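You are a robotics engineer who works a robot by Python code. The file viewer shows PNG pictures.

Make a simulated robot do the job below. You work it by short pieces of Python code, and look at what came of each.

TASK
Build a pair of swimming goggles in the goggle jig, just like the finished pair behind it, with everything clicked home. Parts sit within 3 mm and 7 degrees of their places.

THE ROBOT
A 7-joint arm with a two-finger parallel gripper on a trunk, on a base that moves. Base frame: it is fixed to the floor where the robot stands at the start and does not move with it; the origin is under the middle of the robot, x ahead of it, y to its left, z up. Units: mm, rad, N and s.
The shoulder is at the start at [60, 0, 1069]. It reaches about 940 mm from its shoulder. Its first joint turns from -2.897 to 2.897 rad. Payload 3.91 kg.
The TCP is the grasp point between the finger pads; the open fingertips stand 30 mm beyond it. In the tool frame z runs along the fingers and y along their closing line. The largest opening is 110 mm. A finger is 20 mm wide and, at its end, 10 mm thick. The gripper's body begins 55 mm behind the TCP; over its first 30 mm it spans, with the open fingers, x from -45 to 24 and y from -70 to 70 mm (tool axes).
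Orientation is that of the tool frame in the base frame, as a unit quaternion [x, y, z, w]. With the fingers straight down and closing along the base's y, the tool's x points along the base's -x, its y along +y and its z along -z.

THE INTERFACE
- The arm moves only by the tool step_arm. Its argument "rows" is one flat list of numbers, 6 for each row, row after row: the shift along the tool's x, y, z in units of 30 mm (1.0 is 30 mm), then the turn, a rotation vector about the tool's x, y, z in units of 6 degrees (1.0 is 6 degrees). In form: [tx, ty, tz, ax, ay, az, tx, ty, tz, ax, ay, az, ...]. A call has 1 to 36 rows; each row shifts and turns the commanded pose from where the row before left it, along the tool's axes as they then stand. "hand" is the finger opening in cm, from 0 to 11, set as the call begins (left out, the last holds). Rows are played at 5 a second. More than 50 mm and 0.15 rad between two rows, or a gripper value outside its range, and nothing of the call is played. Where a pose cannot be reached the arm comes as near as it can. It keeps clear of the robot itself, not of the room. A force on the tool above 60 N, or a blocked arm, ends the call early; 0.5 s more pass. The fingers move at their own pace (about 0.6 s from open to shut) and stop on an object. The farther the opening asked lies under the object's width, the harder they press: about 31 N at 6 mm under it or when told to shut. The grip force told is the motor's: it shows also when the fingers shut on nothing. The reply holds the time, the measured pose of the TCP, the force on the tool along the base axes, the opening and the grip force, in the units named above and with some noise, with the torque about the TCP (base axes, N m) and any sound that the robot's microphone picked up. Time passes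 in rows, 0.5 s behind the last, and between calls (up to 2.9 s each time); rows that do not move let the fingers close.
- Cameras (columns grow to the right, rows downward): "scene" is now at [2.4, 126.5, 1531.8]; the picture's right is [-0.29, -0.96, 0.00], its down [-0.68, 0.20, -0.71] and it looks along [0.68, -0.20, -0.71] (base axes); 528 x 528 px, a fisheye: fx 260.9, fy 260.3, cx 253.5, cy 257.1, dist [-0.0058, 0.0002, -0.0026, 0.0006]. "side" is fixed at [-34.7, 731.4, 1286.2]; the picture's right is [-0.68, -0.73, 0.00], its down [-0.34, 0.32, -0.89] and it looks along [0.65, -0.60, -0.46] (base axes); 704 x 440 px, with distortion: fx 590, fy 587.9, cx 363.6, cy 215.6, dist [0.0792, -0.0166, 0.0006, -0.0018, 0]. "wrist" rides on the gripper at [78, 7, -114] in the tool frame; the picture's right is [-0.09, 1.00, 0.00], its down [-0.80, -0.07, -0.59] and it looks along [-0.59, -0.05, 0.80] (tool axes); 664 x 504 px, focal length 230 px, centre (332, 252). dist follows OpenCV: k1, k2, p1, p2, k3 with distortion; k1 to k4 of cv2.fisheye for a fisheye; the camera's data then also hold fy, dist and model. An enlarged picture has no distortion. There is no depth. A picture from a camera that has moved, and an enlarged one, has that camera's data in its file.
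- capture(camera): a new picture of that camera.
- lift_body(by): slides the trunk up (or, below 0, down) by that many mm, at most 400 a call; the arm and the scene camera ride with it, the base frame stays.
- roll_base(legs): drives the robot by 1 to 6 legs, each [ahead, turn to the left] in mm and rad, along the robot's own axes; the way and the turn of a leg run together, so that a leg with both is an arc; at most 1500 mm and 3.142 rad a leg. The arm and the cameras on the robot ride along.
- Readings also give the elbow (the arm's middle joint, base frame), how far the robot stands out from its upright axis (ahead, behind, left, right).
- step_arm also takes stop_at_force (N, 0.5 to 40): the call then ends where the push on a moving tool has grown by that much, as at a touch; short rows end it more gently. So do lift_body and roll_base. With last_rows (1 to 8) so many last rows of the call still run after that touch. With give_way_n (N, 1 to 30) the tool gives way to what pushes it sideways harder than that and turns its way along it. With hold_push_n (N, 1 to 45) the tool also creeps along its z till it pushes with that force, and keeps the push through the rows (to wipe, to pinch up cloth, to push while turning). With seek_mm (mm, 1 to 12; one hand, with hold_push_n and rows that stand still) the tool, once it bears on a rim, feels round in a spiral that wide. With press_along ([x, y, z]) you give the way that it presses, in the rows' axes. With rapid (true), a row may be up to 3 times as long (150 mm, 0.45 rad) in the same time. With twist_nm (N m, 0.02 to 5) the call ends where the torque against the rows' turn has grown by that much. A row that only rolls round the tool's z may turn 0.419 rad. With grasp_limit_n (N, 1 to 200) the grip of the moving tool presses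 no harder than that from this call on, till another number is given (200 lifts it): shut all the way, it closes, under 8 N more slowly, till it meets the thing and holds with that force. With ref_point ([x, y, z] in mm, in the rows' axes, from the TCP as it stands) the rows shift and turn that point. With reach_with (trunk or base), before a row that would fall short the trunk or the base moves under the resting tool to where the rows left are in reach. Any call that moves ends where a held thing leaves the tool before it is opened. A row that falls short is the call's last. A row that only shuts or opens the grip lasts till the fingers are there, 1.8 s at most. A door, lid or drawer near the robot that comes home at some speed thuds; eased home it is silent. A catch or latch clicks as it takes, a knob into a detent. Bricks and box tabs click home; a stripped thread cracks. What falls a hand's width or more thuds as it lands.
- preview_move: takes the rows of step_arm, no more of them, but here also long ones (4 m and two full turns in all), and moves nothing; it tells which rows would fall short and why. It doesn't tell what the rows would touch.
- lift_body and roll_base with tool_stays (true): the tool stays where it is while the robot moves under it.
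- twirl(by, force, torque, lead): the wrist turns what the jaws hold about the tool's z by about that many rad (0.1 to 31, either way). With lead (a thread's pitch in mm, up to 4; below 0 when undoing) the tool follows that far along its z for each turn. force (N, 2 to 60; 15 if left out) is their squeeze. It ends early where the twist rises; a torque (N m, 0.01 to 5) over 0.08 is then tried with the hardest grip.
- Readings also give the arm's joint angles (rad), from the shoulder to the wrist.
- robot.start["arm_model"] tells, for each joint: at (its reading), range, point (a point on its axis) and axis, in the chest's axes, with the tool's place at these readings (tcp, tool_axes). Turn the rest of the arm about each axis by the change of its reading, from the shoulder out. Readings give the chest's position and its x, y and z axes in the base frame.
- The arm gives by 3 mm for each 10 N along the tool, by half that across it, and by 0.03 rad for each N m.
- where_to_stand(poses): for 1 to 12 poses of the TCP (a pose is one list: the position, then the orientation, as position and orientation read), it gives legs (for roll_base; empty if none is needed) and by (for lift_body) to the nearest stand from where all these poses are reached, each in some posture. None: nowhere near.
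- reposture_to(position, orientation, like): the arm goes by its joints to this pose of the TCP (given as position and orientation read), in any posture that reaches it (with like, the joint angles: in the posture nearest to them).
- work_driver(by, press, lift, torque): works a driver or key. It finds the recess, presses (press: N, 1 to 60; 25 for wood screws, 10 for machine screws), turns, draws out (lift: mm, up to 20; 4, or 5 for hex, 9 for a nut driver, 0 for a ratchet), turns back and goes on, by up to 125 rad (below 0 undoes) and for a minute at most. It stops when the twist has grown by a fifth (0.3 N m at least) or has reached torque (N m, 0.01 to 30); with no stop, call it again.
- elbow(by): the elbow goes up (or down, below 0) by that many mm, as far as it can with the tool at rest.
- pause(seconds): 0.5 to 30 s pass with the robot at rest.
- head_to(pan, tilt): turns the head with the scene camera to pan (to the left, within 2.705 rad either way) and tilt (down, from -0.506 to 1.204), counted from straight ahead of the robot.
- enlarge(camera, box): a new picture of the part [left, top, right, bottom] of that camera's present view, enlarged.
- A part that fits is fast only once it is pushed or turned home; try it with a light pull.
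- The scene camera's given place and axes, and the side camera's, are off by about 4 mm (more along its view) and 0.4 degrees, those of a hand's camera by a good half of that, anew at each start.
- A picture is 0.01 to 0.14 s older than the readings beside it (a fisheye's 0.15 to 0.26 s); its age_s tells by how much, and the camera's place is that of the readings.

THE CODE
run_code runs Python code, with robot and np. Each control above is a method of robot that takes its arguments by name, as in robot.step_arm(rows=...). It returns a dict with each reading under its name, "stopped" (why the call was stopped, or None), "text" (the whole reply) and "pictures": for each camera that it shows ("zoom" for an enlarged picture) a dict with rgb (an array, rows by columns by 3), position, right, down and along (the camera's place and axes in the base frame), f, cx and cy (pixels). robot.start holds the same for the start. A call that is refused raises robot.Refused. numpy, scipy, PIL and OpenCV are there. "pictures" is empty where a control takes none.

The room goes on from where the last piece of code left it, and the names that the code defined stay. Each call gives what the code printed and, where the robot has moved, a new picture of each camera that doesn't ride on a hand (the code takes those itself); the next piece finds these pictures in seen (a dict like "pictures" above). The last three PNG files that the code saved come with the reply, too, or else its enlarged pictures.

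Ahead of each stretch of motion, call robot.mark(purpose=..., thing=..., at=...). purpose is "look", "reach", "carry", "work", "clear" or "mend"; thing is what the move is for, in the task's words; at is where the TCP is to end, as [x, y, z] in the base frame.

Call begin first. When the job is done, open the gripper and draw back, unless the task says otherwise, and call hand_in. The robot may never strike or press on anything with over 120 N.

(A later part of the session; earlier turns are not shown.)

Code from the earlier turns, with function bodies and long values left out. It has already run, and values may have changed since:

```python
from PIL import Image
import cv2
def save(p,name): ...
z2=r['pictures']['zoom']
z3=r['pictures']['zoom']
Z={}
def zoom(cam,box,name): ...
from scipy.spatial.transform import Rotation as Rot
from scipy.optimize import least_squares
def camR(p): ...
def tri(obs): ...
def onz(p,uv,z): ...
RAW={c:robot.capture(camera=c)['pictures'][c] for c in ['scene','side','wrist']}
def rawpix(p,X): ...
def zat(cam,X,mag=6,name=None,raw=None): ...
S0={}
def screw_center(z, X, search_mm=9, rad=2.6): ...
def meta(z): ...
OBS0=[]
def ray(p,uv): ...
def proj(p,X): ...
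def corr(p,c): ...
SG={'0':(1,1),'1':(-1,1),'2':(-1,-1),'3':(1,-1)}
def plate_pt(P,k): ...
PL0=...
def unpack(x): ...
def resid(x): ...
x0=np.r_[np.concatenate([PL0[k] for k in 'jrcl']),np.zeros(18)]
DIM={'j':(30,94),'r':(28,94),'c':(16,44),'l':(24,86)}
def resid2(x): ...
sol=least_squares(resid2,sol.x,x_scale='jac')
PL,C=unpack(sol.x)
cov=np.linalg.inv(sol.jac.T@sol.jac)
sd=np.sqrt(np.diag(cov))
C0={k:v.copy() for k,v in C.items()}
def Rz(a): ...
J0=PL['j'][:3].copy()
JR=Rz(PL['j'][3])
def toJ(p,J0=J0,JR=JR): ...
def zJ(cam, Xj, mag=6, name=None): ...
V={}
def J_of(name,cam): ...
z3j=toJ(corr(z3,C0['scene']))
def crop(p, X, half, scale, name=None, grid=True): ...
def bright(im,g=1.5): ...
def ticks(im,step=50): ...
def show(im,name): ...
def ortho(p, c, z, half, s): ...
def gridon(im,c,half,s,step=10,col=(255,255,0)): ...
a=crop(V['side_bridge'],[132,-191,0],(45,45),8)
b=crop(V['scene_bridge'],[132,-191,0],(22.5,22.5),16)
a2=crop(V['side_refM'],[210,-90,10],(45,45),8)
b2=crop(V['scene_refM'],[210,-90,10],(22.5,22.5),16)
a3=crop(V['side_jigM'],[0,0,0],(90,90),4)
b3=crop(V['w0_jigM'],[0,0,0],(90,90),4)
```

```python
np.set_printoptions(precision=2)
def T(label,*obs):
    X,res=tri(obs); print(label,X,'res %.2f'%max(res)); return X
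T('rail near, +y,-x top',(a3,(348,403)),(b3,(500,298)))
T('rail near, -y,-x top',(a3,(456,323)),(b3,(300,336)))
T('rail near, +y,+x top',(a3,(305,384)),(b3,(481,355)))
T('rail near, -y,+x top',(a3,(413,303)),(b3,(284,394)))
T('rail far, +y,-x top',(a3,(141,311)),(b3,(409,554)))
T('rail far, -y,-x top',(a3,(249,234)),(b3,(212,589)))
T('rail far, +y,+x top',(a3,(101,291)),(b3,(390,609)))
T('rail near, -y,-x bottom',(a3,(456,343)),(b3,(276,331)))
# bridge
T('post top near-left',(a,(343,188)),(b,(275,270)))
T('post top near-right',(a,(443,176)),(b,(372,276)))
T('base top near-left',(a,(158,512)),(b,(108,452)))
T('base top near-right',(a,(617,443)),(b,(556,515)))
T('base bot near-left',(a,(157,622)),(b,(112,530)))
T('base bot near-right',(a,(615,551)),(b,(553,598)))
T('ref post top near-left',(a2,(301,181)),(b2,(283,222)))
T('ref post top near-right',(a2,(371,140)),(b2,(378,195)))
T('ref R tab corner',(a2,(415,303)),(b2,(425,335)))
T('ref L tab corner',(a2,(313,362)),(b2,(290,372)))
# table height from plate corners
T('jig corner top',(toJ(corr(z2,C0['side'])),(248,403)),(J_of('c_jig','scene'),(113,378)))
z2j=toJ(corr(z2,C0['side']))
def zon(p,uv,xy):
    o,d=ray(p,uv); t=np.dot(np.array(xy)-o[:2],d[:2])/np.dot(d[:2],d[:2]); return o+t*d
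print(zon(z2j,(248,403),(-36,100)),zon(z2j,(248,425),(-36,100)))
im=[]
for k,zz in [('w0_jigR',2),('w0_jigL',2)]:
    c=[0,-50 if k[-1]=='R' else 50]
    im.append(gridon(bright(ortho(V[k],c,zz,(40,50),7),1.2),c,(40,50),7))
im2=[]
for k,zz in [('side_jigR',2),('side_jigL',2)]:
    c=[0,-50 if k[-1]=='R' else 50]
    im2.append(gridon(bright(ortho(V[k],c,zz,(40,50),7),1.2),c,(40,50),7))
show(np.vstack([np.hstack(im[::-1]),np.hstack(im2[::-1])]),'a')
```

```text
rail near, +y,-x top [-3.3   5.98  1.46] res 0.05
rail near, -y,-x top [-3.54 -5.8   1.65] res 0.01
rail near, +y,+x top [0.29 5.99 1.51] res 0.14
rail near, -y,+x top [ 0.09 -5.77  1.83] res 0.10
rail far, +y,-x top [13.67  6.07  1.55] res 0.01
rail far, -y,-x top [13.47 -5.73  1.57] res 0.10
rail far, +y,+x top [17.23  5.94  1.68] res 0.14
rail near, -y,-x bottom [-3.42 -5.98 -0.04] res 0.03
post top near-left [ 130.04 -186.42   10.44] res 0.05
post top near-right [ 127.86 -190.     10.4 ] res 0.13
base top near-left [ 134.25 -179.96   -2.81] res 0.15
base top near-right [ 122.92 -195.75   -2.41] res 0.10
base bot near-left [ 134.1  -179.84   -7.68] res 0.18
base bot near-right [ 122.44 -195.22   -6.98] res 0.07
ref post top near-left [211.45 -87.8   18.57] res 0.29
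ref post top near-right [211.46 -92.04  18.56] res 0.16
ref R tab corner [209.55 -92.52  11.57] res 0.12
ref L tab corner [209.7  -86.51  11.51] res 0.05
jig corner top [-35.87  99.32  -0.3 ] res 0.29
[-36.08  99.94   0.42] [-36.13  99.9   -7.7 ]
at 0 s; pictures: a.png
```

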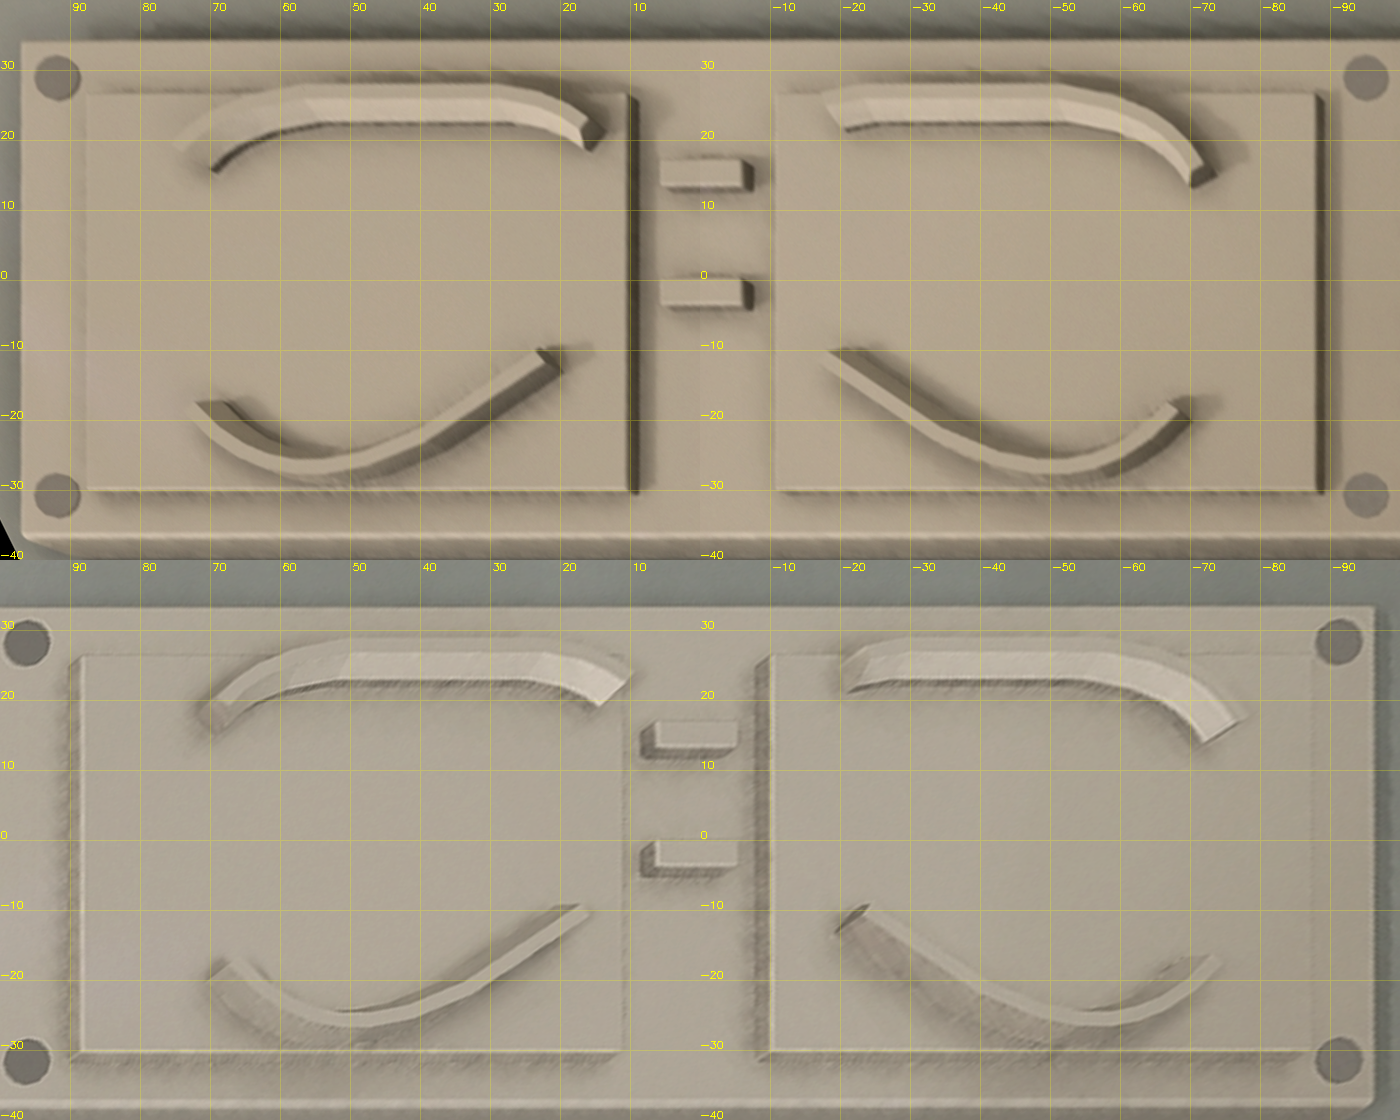

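```python
a=crop(V['side_frameL'],[176,278,0],(150,130),3); b=crop(V['scene_frameL'],[176,278,0],(40,65),6)
show(np.hstack([ticks(bright(a['rgb'],1.8)),ticks(bright(b['rgb'],1.5))]),'a')
a2=crop(V['side_frameR'],[102,-304,-3],(140,60),5); b2=crop(V['w0_frameR'],[102,-304,-3],(140,90),5)
show(np.vstack([ticks(bright(a2['rgb'],1.9)),ticks(bright(b2['rgb'],1.9))]),'b')
```

```text
at 0 s; pictures: a.png, b.png
```

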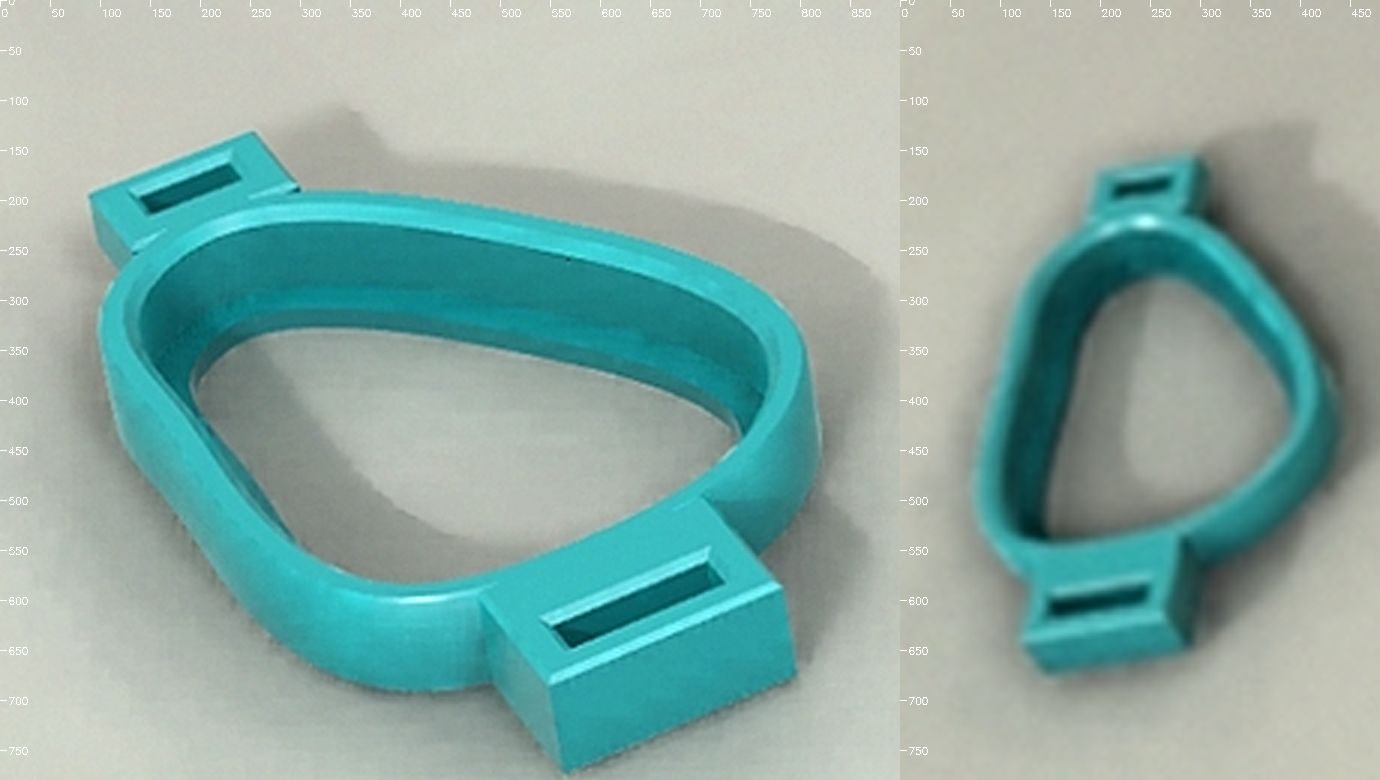

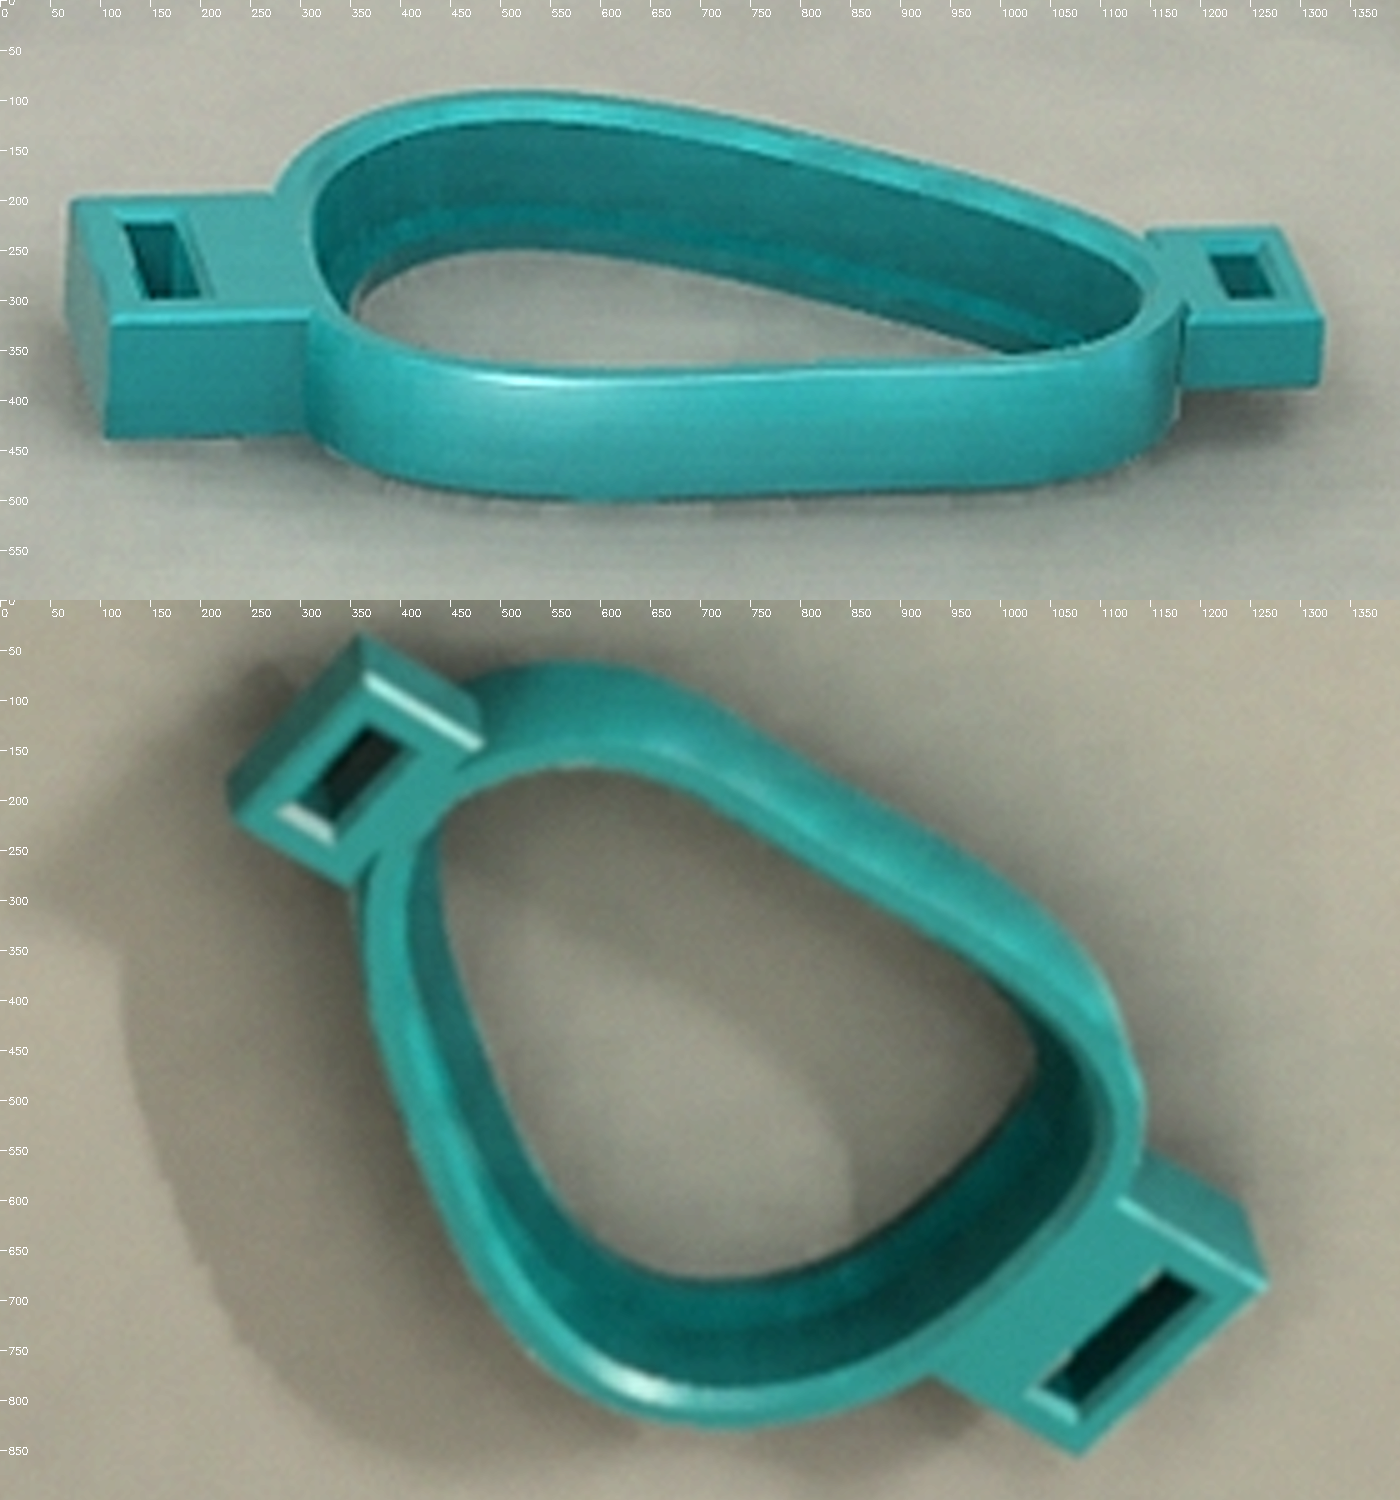

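```python
T('R big far',(a2,(71,200)),(b2,(1080,855)))
T('R big near',(a2,(110,320)),(b2,(1268,683)))
T('R small far',(a2,(1279,225)),(b2,(232,222)))
T('R small near',(a2,(1326,318)),(b2,(368,78)))
T('R small near bot',(a2,(1321,385)),(b2,(360,33)))
T('R big near bot',(a2,(104,438)),(b2,(1243,603)))
T('L big a',(a,(549,683)),(b,(122,637)))
T('L big b',(a,(780,584)),(b,(280,616)))
T('L small a',(a,(88,194)),(b,(196,171)))
T('L small b',(a,(254,130)),(b,(297,155)))
ims=[]
for k,c in [('w0_frameR',[102,-304]),('side_frameR',[102,-304]),('side_frameL',[176,278]),('scene_frameL',[176,278])]:
    ims.append(gridon(bright(ortho(V[k],c,1.0,(45,45),8),1.7),c,(45,45),8))
show(np.vstack([np.hstack(ims[:2]),np.hstack(ims[2:])]),'a')
```

```text
R big far [ 139.63 -283.03    1.09] res 0.15
R big near [ 127.09 -269.2     1.13] res 0.18
R small far [  73.52 -331.14    1.28] res 0.11
R small near [  64.04 -320.93    1.3 ] res 0.16
R small near bot [  63.99 -320.96   -3.73] res 0.16
R big near bot [ 127.13 -269.18   -7.68] res 0.10
L big a [139.56 295.27   0.65] res 0.25
L big b [136.16 276.01  -0.8 ] res 0.44
L small a [219.18 281.9    1.09] res 0.08
L small b [216.1  268.27   1.09] res 0.09
at 0 s; pictures: a.png
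```

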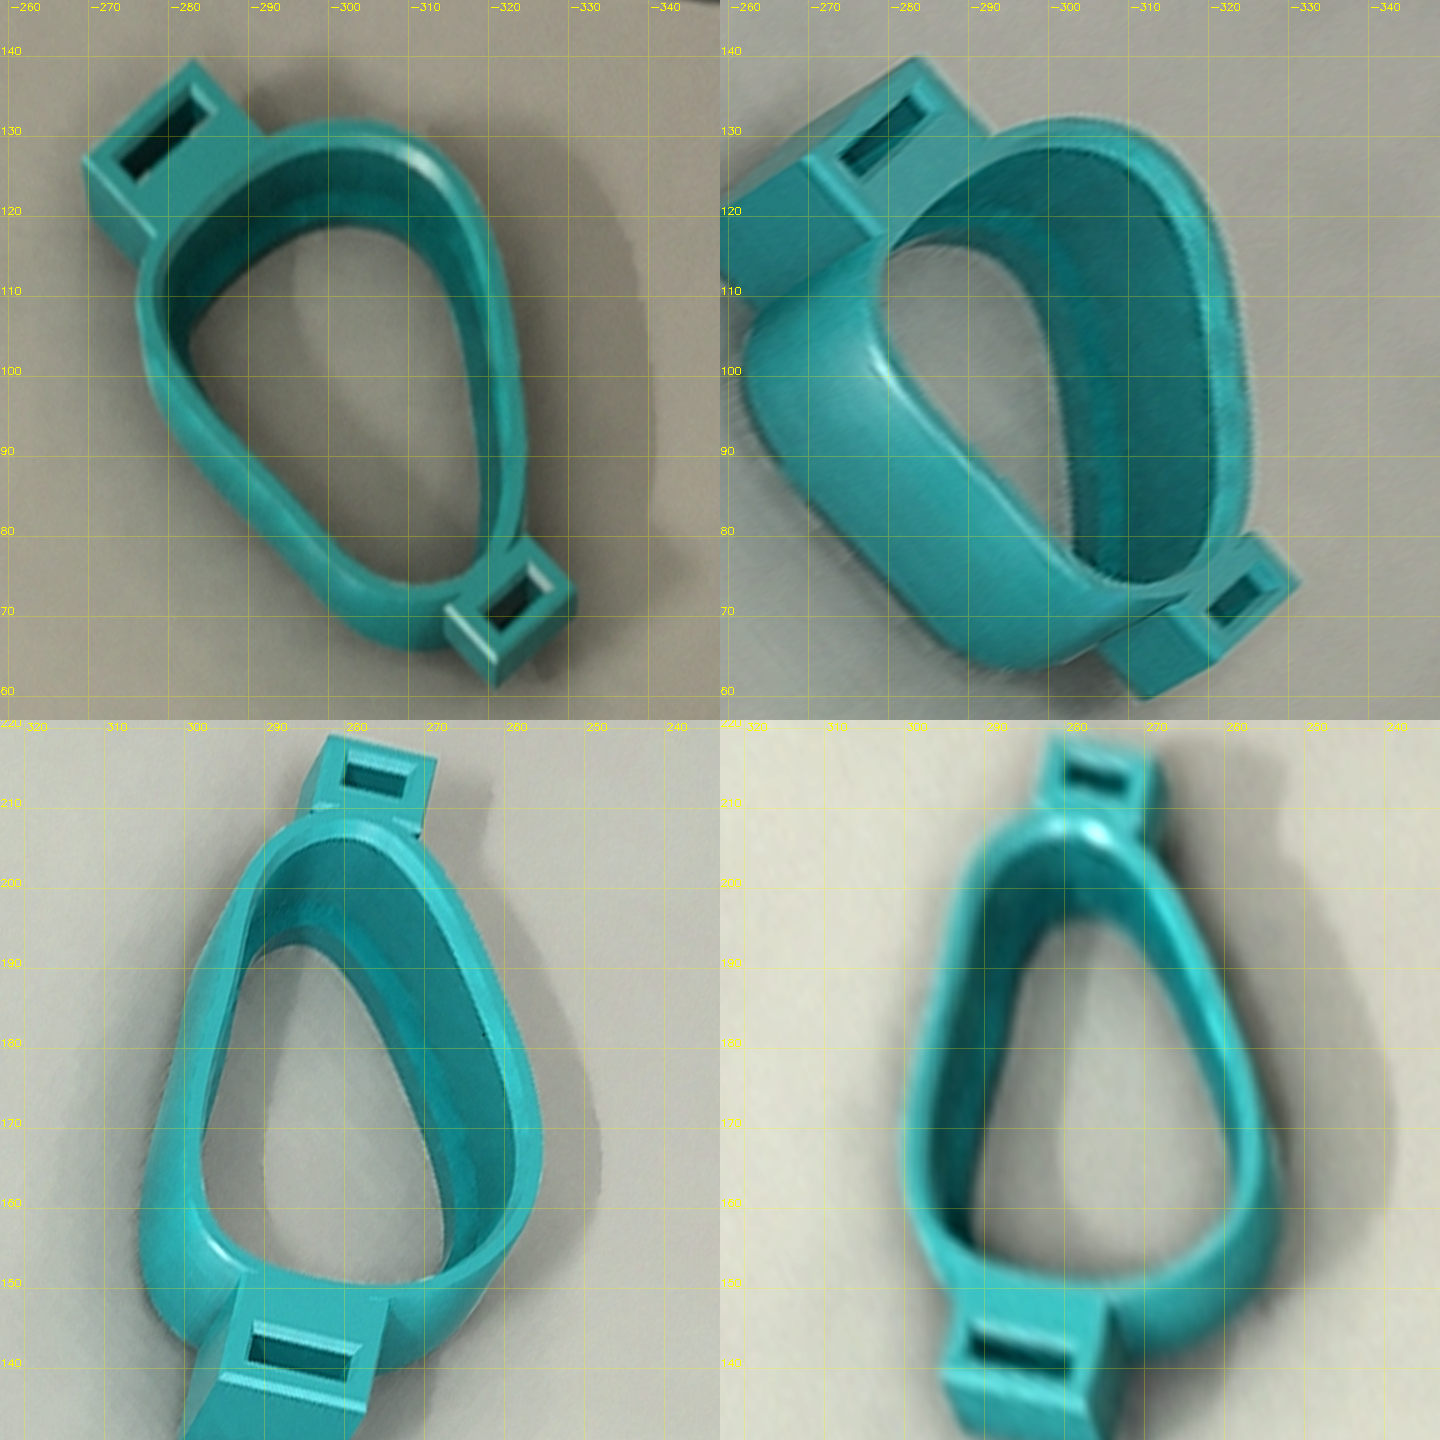

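```python
a=crop(V['side_gaskL'],[220,76,0],(140,90),5); b=crop(V['w0_gaskL'],[220,76,0],(140,100),5)
show(np.vstack([ticks(bright(a['rgb'],1.4)),ticks(bright(b['rgb'],1.4))]),'a')
a2=crop(V['side_gaskR'],[218,-303,0],(120,65),5); b2=crop(V['scene_gaskR'],[218,-303,0],(60,35),10)
show(np.vstack([ticks(bright(a2['rgb'],1.4)),ticks(bright(b2['rgb'],1.3))]),'b')
a3=crop(V['side_lensL'],[0,278,8],(150,100),4); b3=crop(V['side_lensR'],[0,192,8],(150,90),4)
show(np.vstack([ticks(bright(a3['rgb'],1.6)),ticks(bright(b3['rgb'],1.6))]),'c')
```

```text
at 0 s; pictures: a.png, b.png, c.png
```

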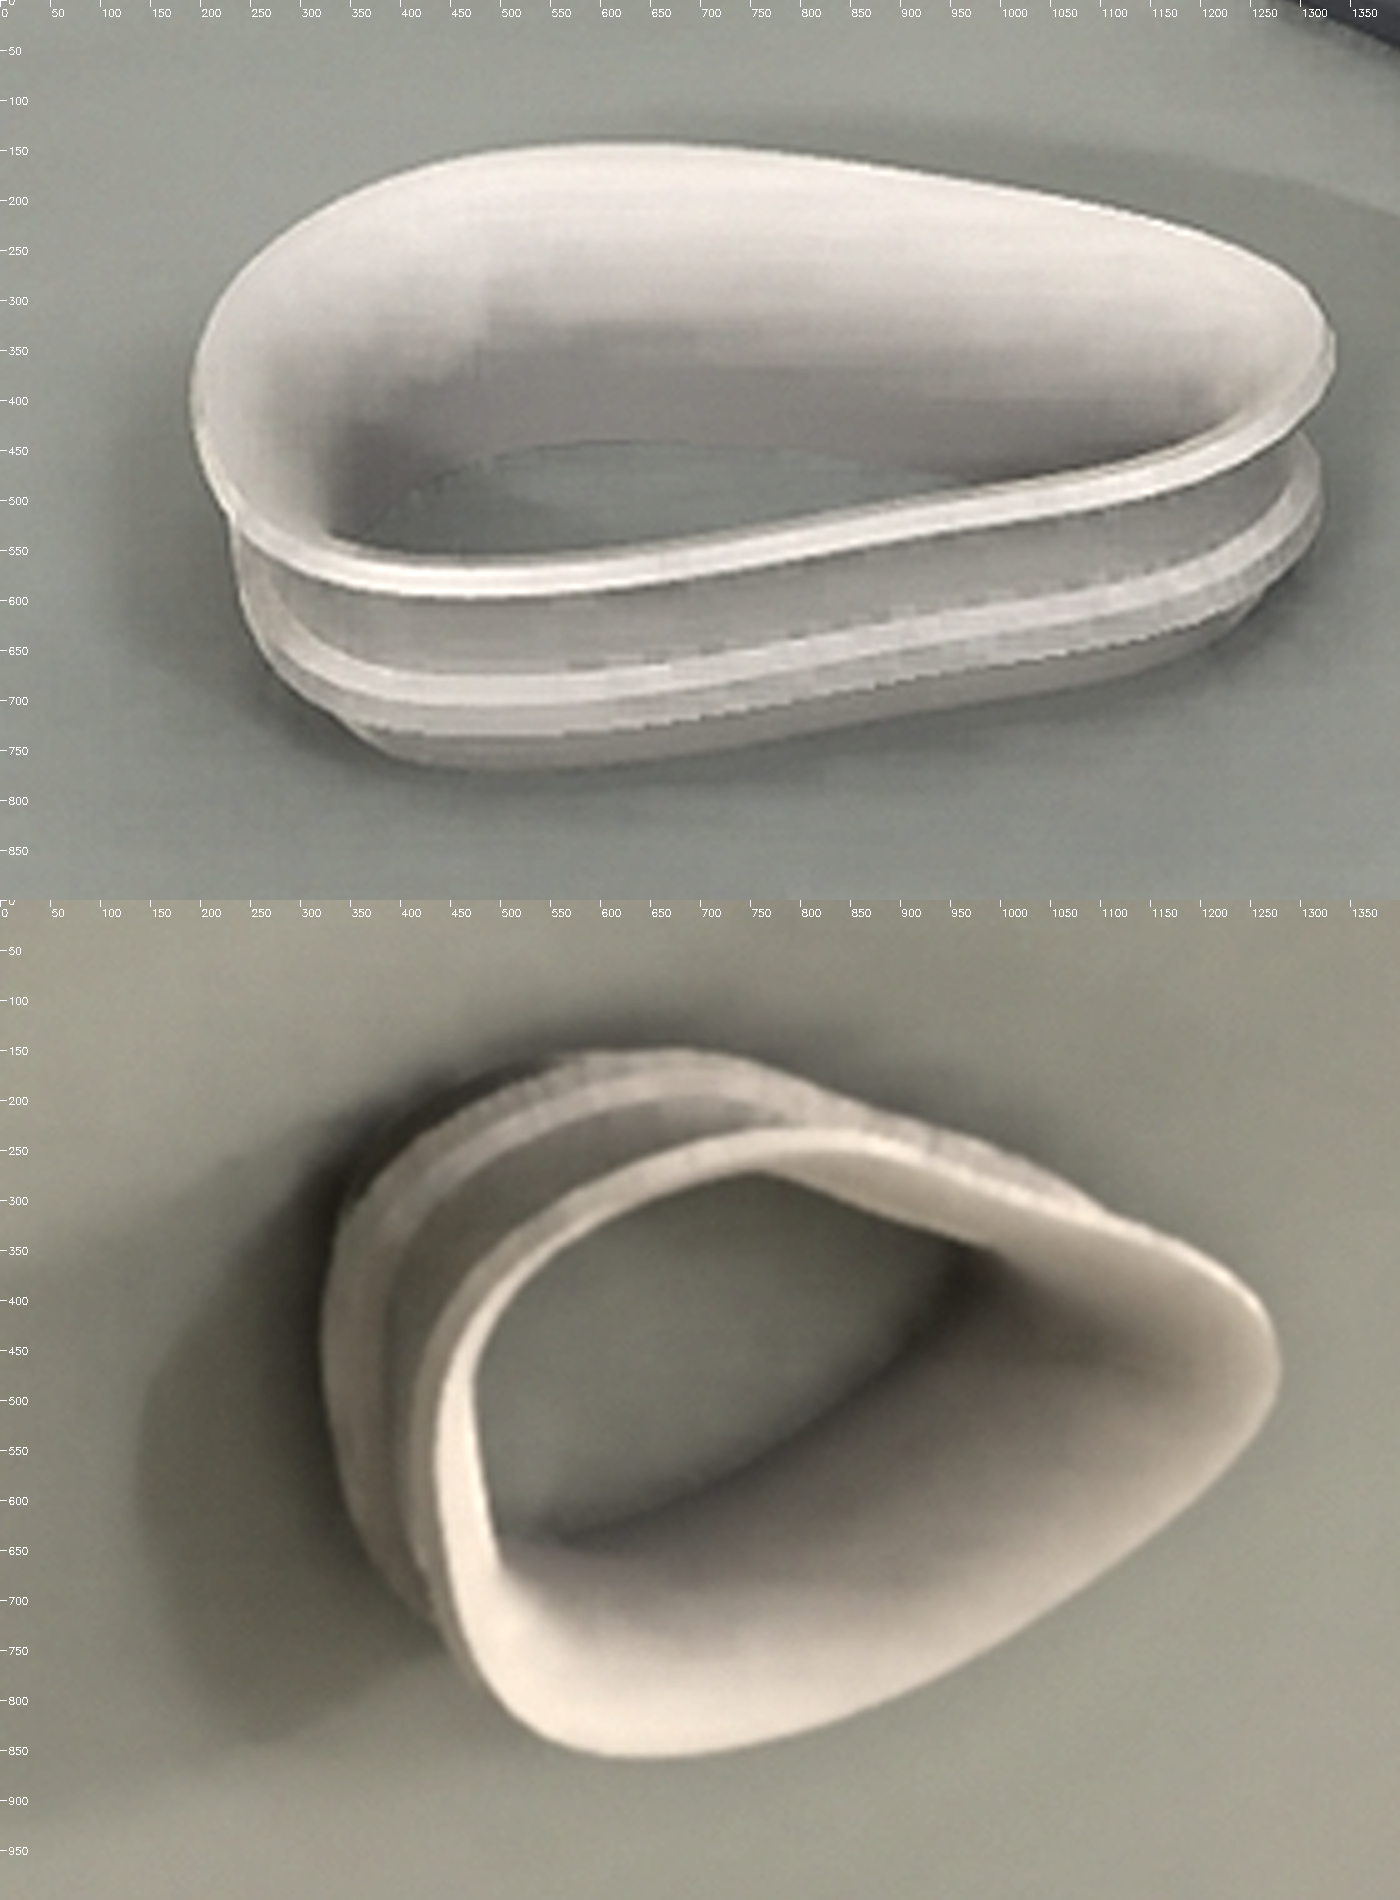

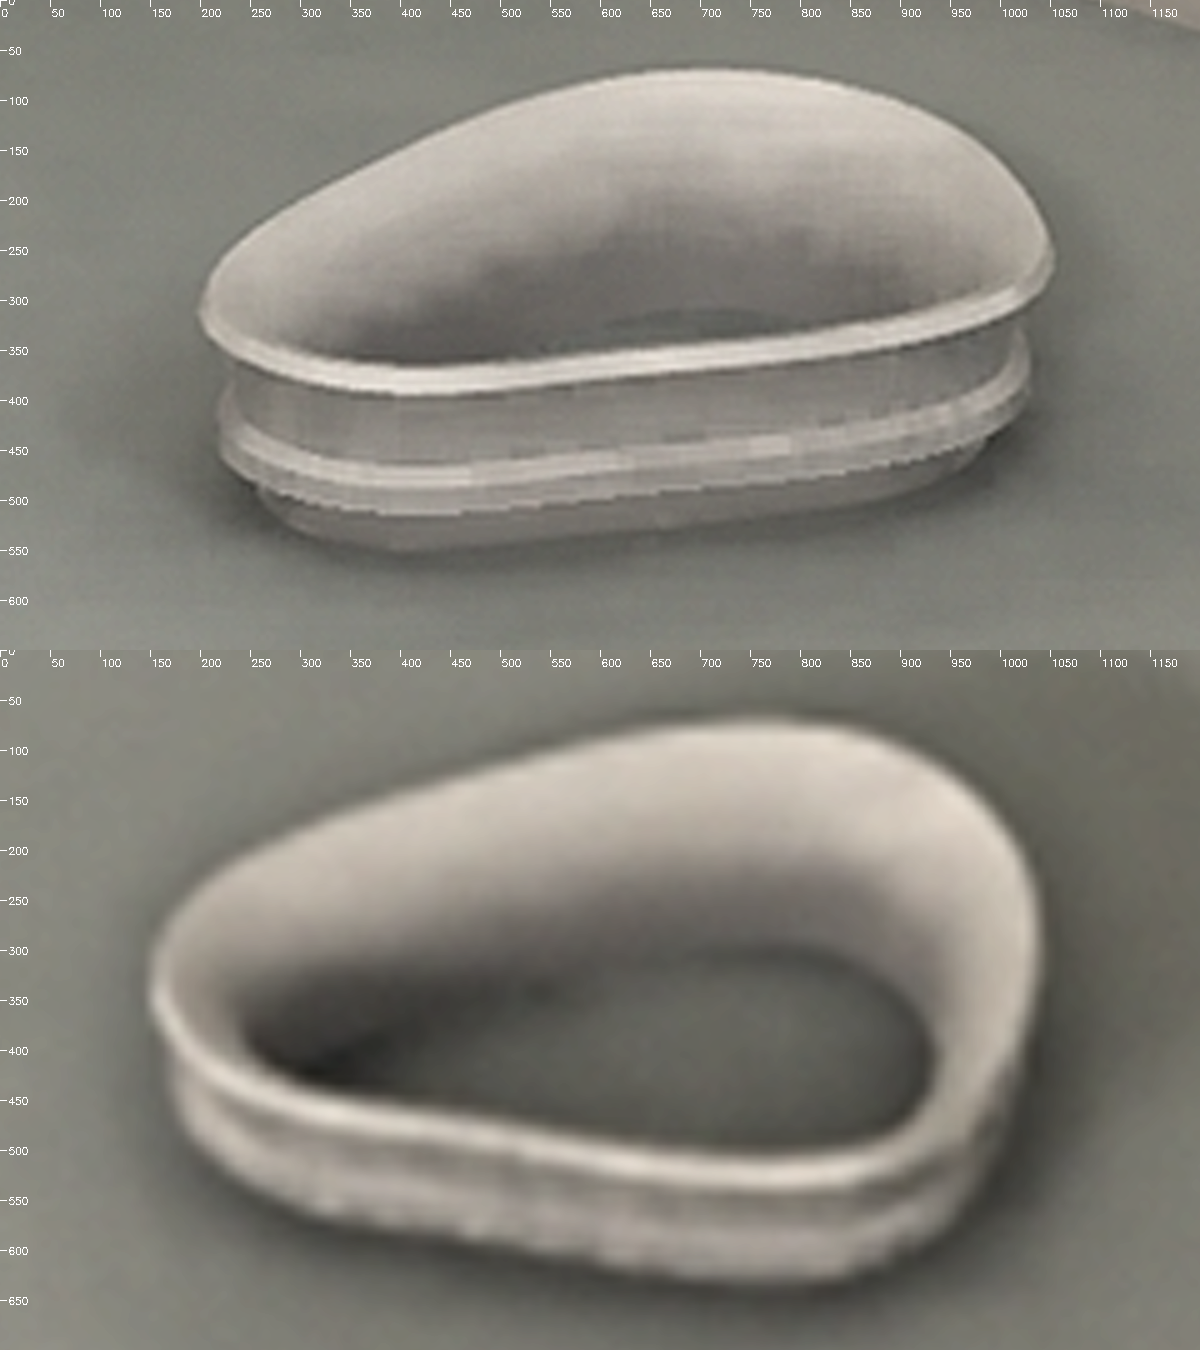

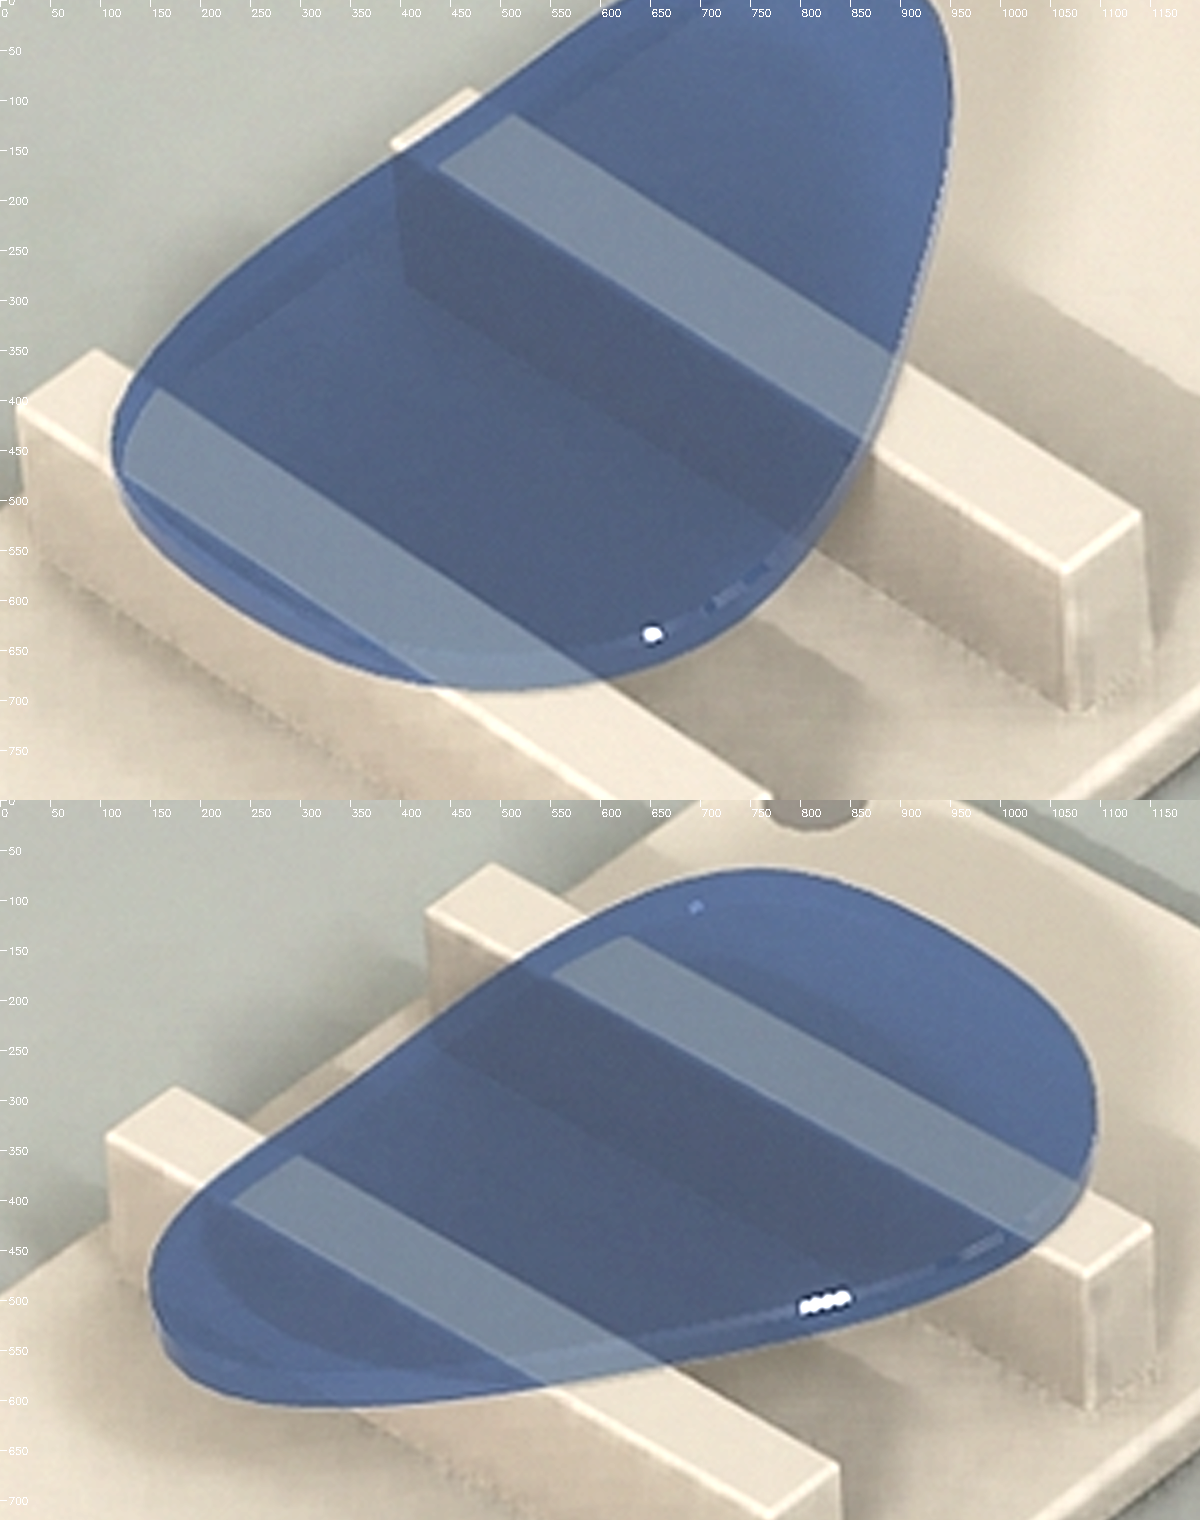

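```python
p=onz(a3,(1075,713),-4.1); print(p, zon(a3,(1064,570),p[:2]))
p=onz(b3,(1090,612),-4.1); print(p, zon(b3,(1087,473),p[:2]))
for q,l in [(a3,[(1064,570),(1141,514),(391,143),(469,87),(16,405),(96,348)]),(b3,[(1087,473),(1151,426),(426,110),(491,63),(105,335),(176,286),(838,664)])]:
    print([onz(q,uv,5.9)[:2] for uv in l])
ims=[]
for k,c in [('side_lensL',[0,275]),('side_lensR',[0,192]),('scene_lensL',[0,275]),('scene_lensR',[0,192])]:
    ims.append(gridon(bright(ortho(V[k],c,7,(35,42),8),1.5),c,(35,42),8))
show(np.vstack([np.hstack(ims[:2]),np.hstack(ims[2:])]),'a')
def local(p,pose):
    # camera expressed in a part's frame; pose=(x,y,z,yaw)
    return toJ(p,np.array(pose[:3],float),Rz(pose[3]))
yawR=np.radians(132.5); poseFR=np.r_[np.array([68.78,-326.04,-7.8])-Rz(yawR)@[6.85,-2.6,0],yawR]
yawL=np.arctan2(281.9-268.27,219.18-216.1); poseFL=np.r_[np.array([217.64,275.08,-7.8])-Rz(yawL)@[6.85,2.6,0],yawL]
print(poseFR,poseFL,np.degrees(yawL))
i1=gridon(bright(ortho(local(V['w0_frameR'],poseFR),[0,-45],9,(30,47),14),1.7),[0,-45],(30,47),14,5)
i2=gridon(bright(ortho(local(V['side_frameL'],poseFL),[0,45],9,(30,47),14),1.7),[0,45],(30,47),14,5)
show(np.vstack([i1,i2]),'b')
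```

```text
[-25.86 269.89  -4.1 ] [-25.9  269.85   5.71]
[-25.91 180.02  -4.1 ] [-25.98 179.95   5.89]
[array([-26.06, 269.98]), array([-26.19, 264.61]), array([ 25.25, 270.12]), array([ 25.33, 264.5 ]), array([ 25.32, 296.  ]), array([ 25.37, 290.53])]
[array([-25.99, 179.97]), array([-26.09, 174.68]), array([ 25.34, 180.14]), array([ 25.43, 174.63]), array([ 25.35, 206.19]), array([ 25.3 , 200.57]), array([-26.08, 200.59])]
[  71.49 -332.85   -7.8     2.31] [218.67 267.83  -7.8    1.35] 77.2666130269271
at 0 s; pictures: a.png, b.png
```

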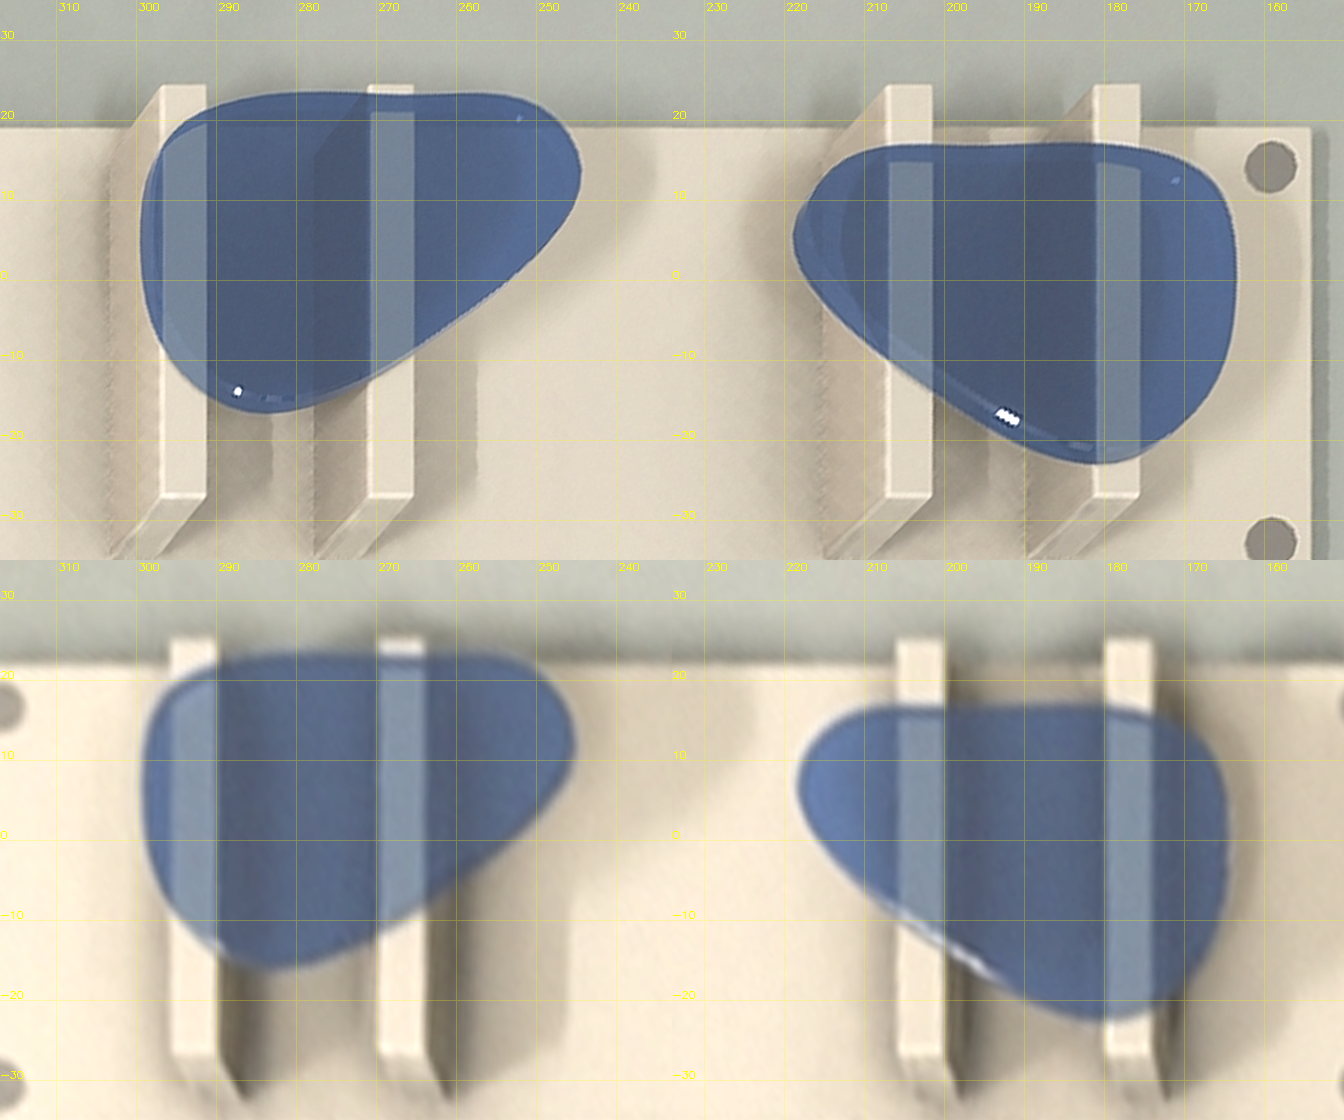

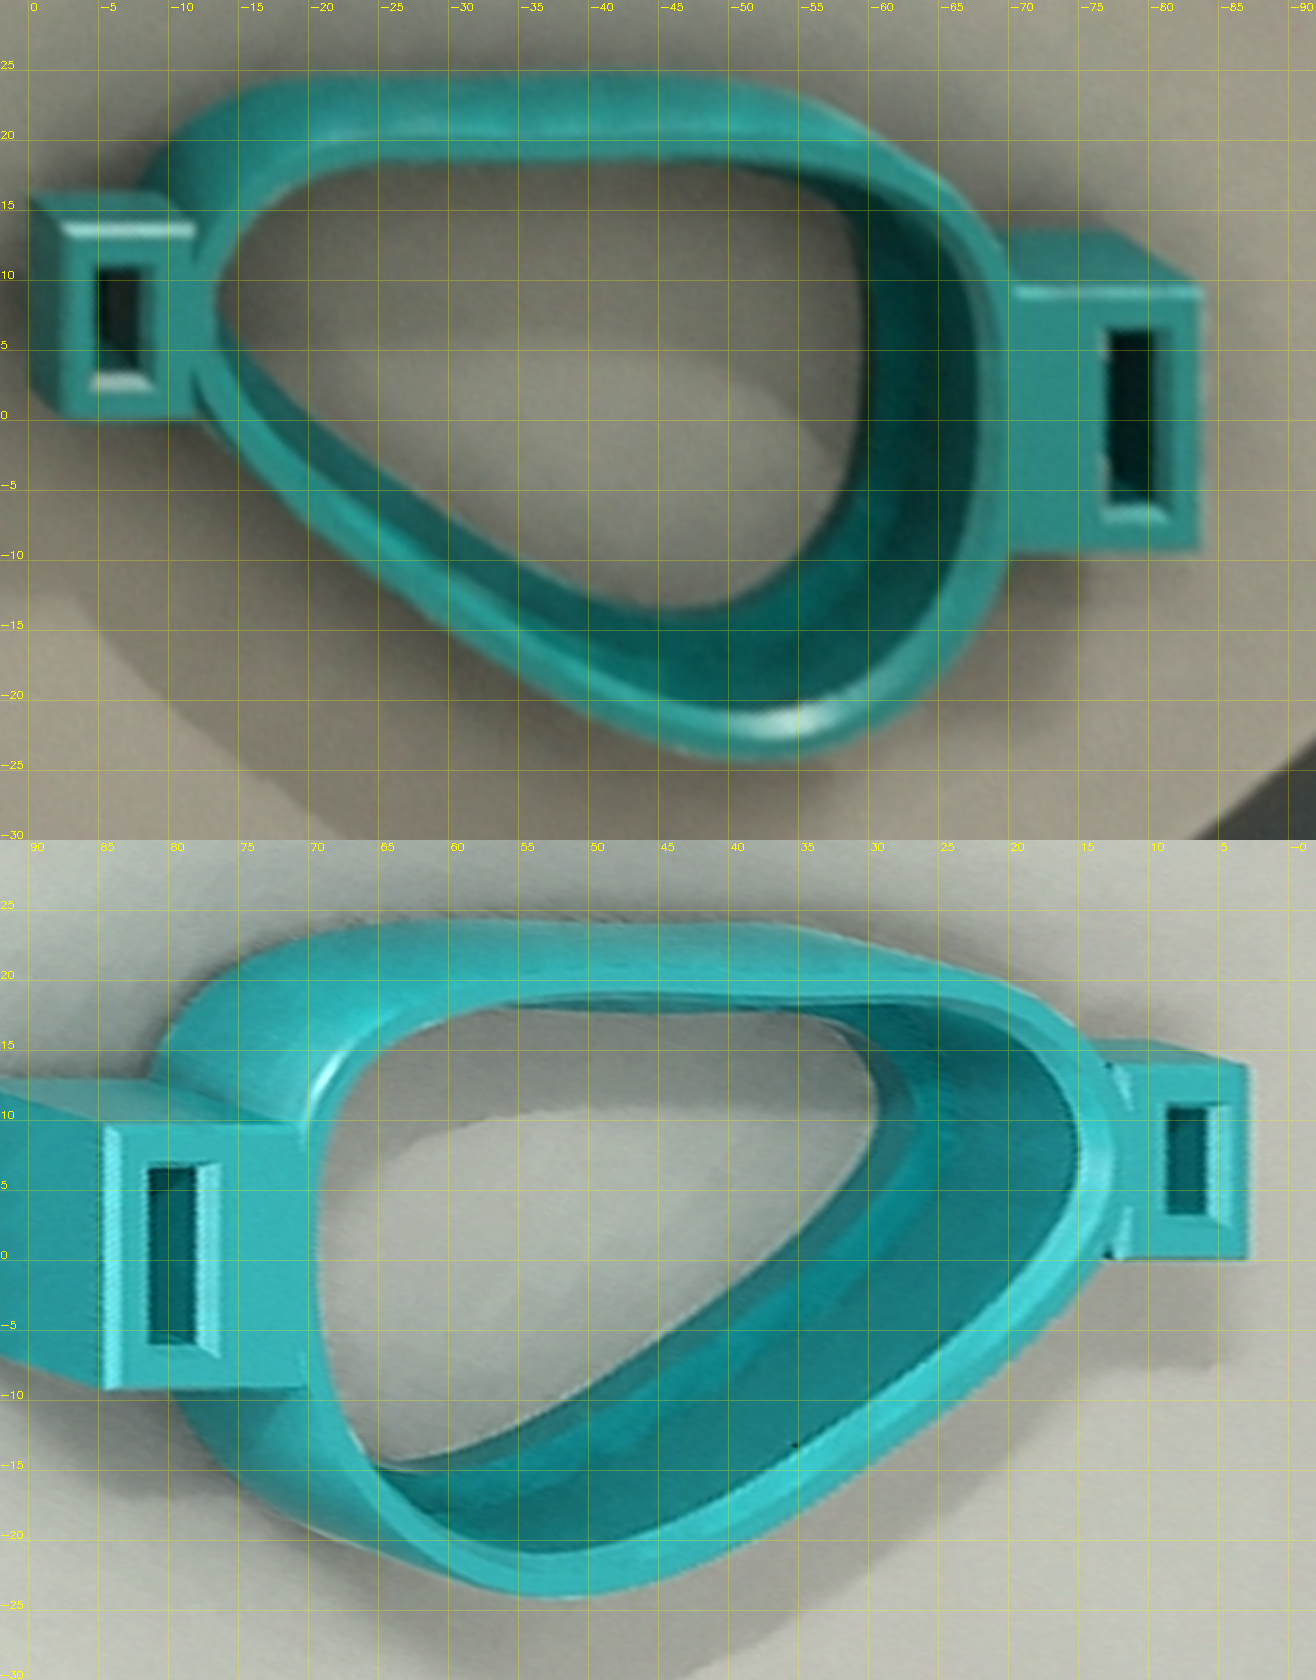

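```python
def W2J(X): return JR.T@(np.array(X,float)-J0)
def J2W(X): return J0+JR@np.array(X,float)
tipL=W2J([441.1,-179+55,976]); tipR=W2J([441.1,-179-55,976])
for cam in ['side','wrist','scene']:
    zJ(cam,tipL+[0,0,10],6,cam+'_tipL'); zJ(cam,tipR+[0,0,10],6,cam+'_tipR')
a=crop(V['side_tipL'],tipL+[0,0,20],(70,110),4); b=crop(V['side_tipR'],tipR+[0,0,20],(70,110),4)
show(np.hstack([ticks(bright(a['rgb'],2.4)),ticks(bright(b['rgb'],2.4))]),'a')
show(np.hstack([ticks(bright(V['wrist_tipR']['rgb'],2.0)),ticks(bright(V['wrist_tipL']['rgb'],2.0))]),'b')
z=zoom('side',[520,0,680,130],'c')
```

```text
at 0 s; pictures: a.png, b.png, c.png
```

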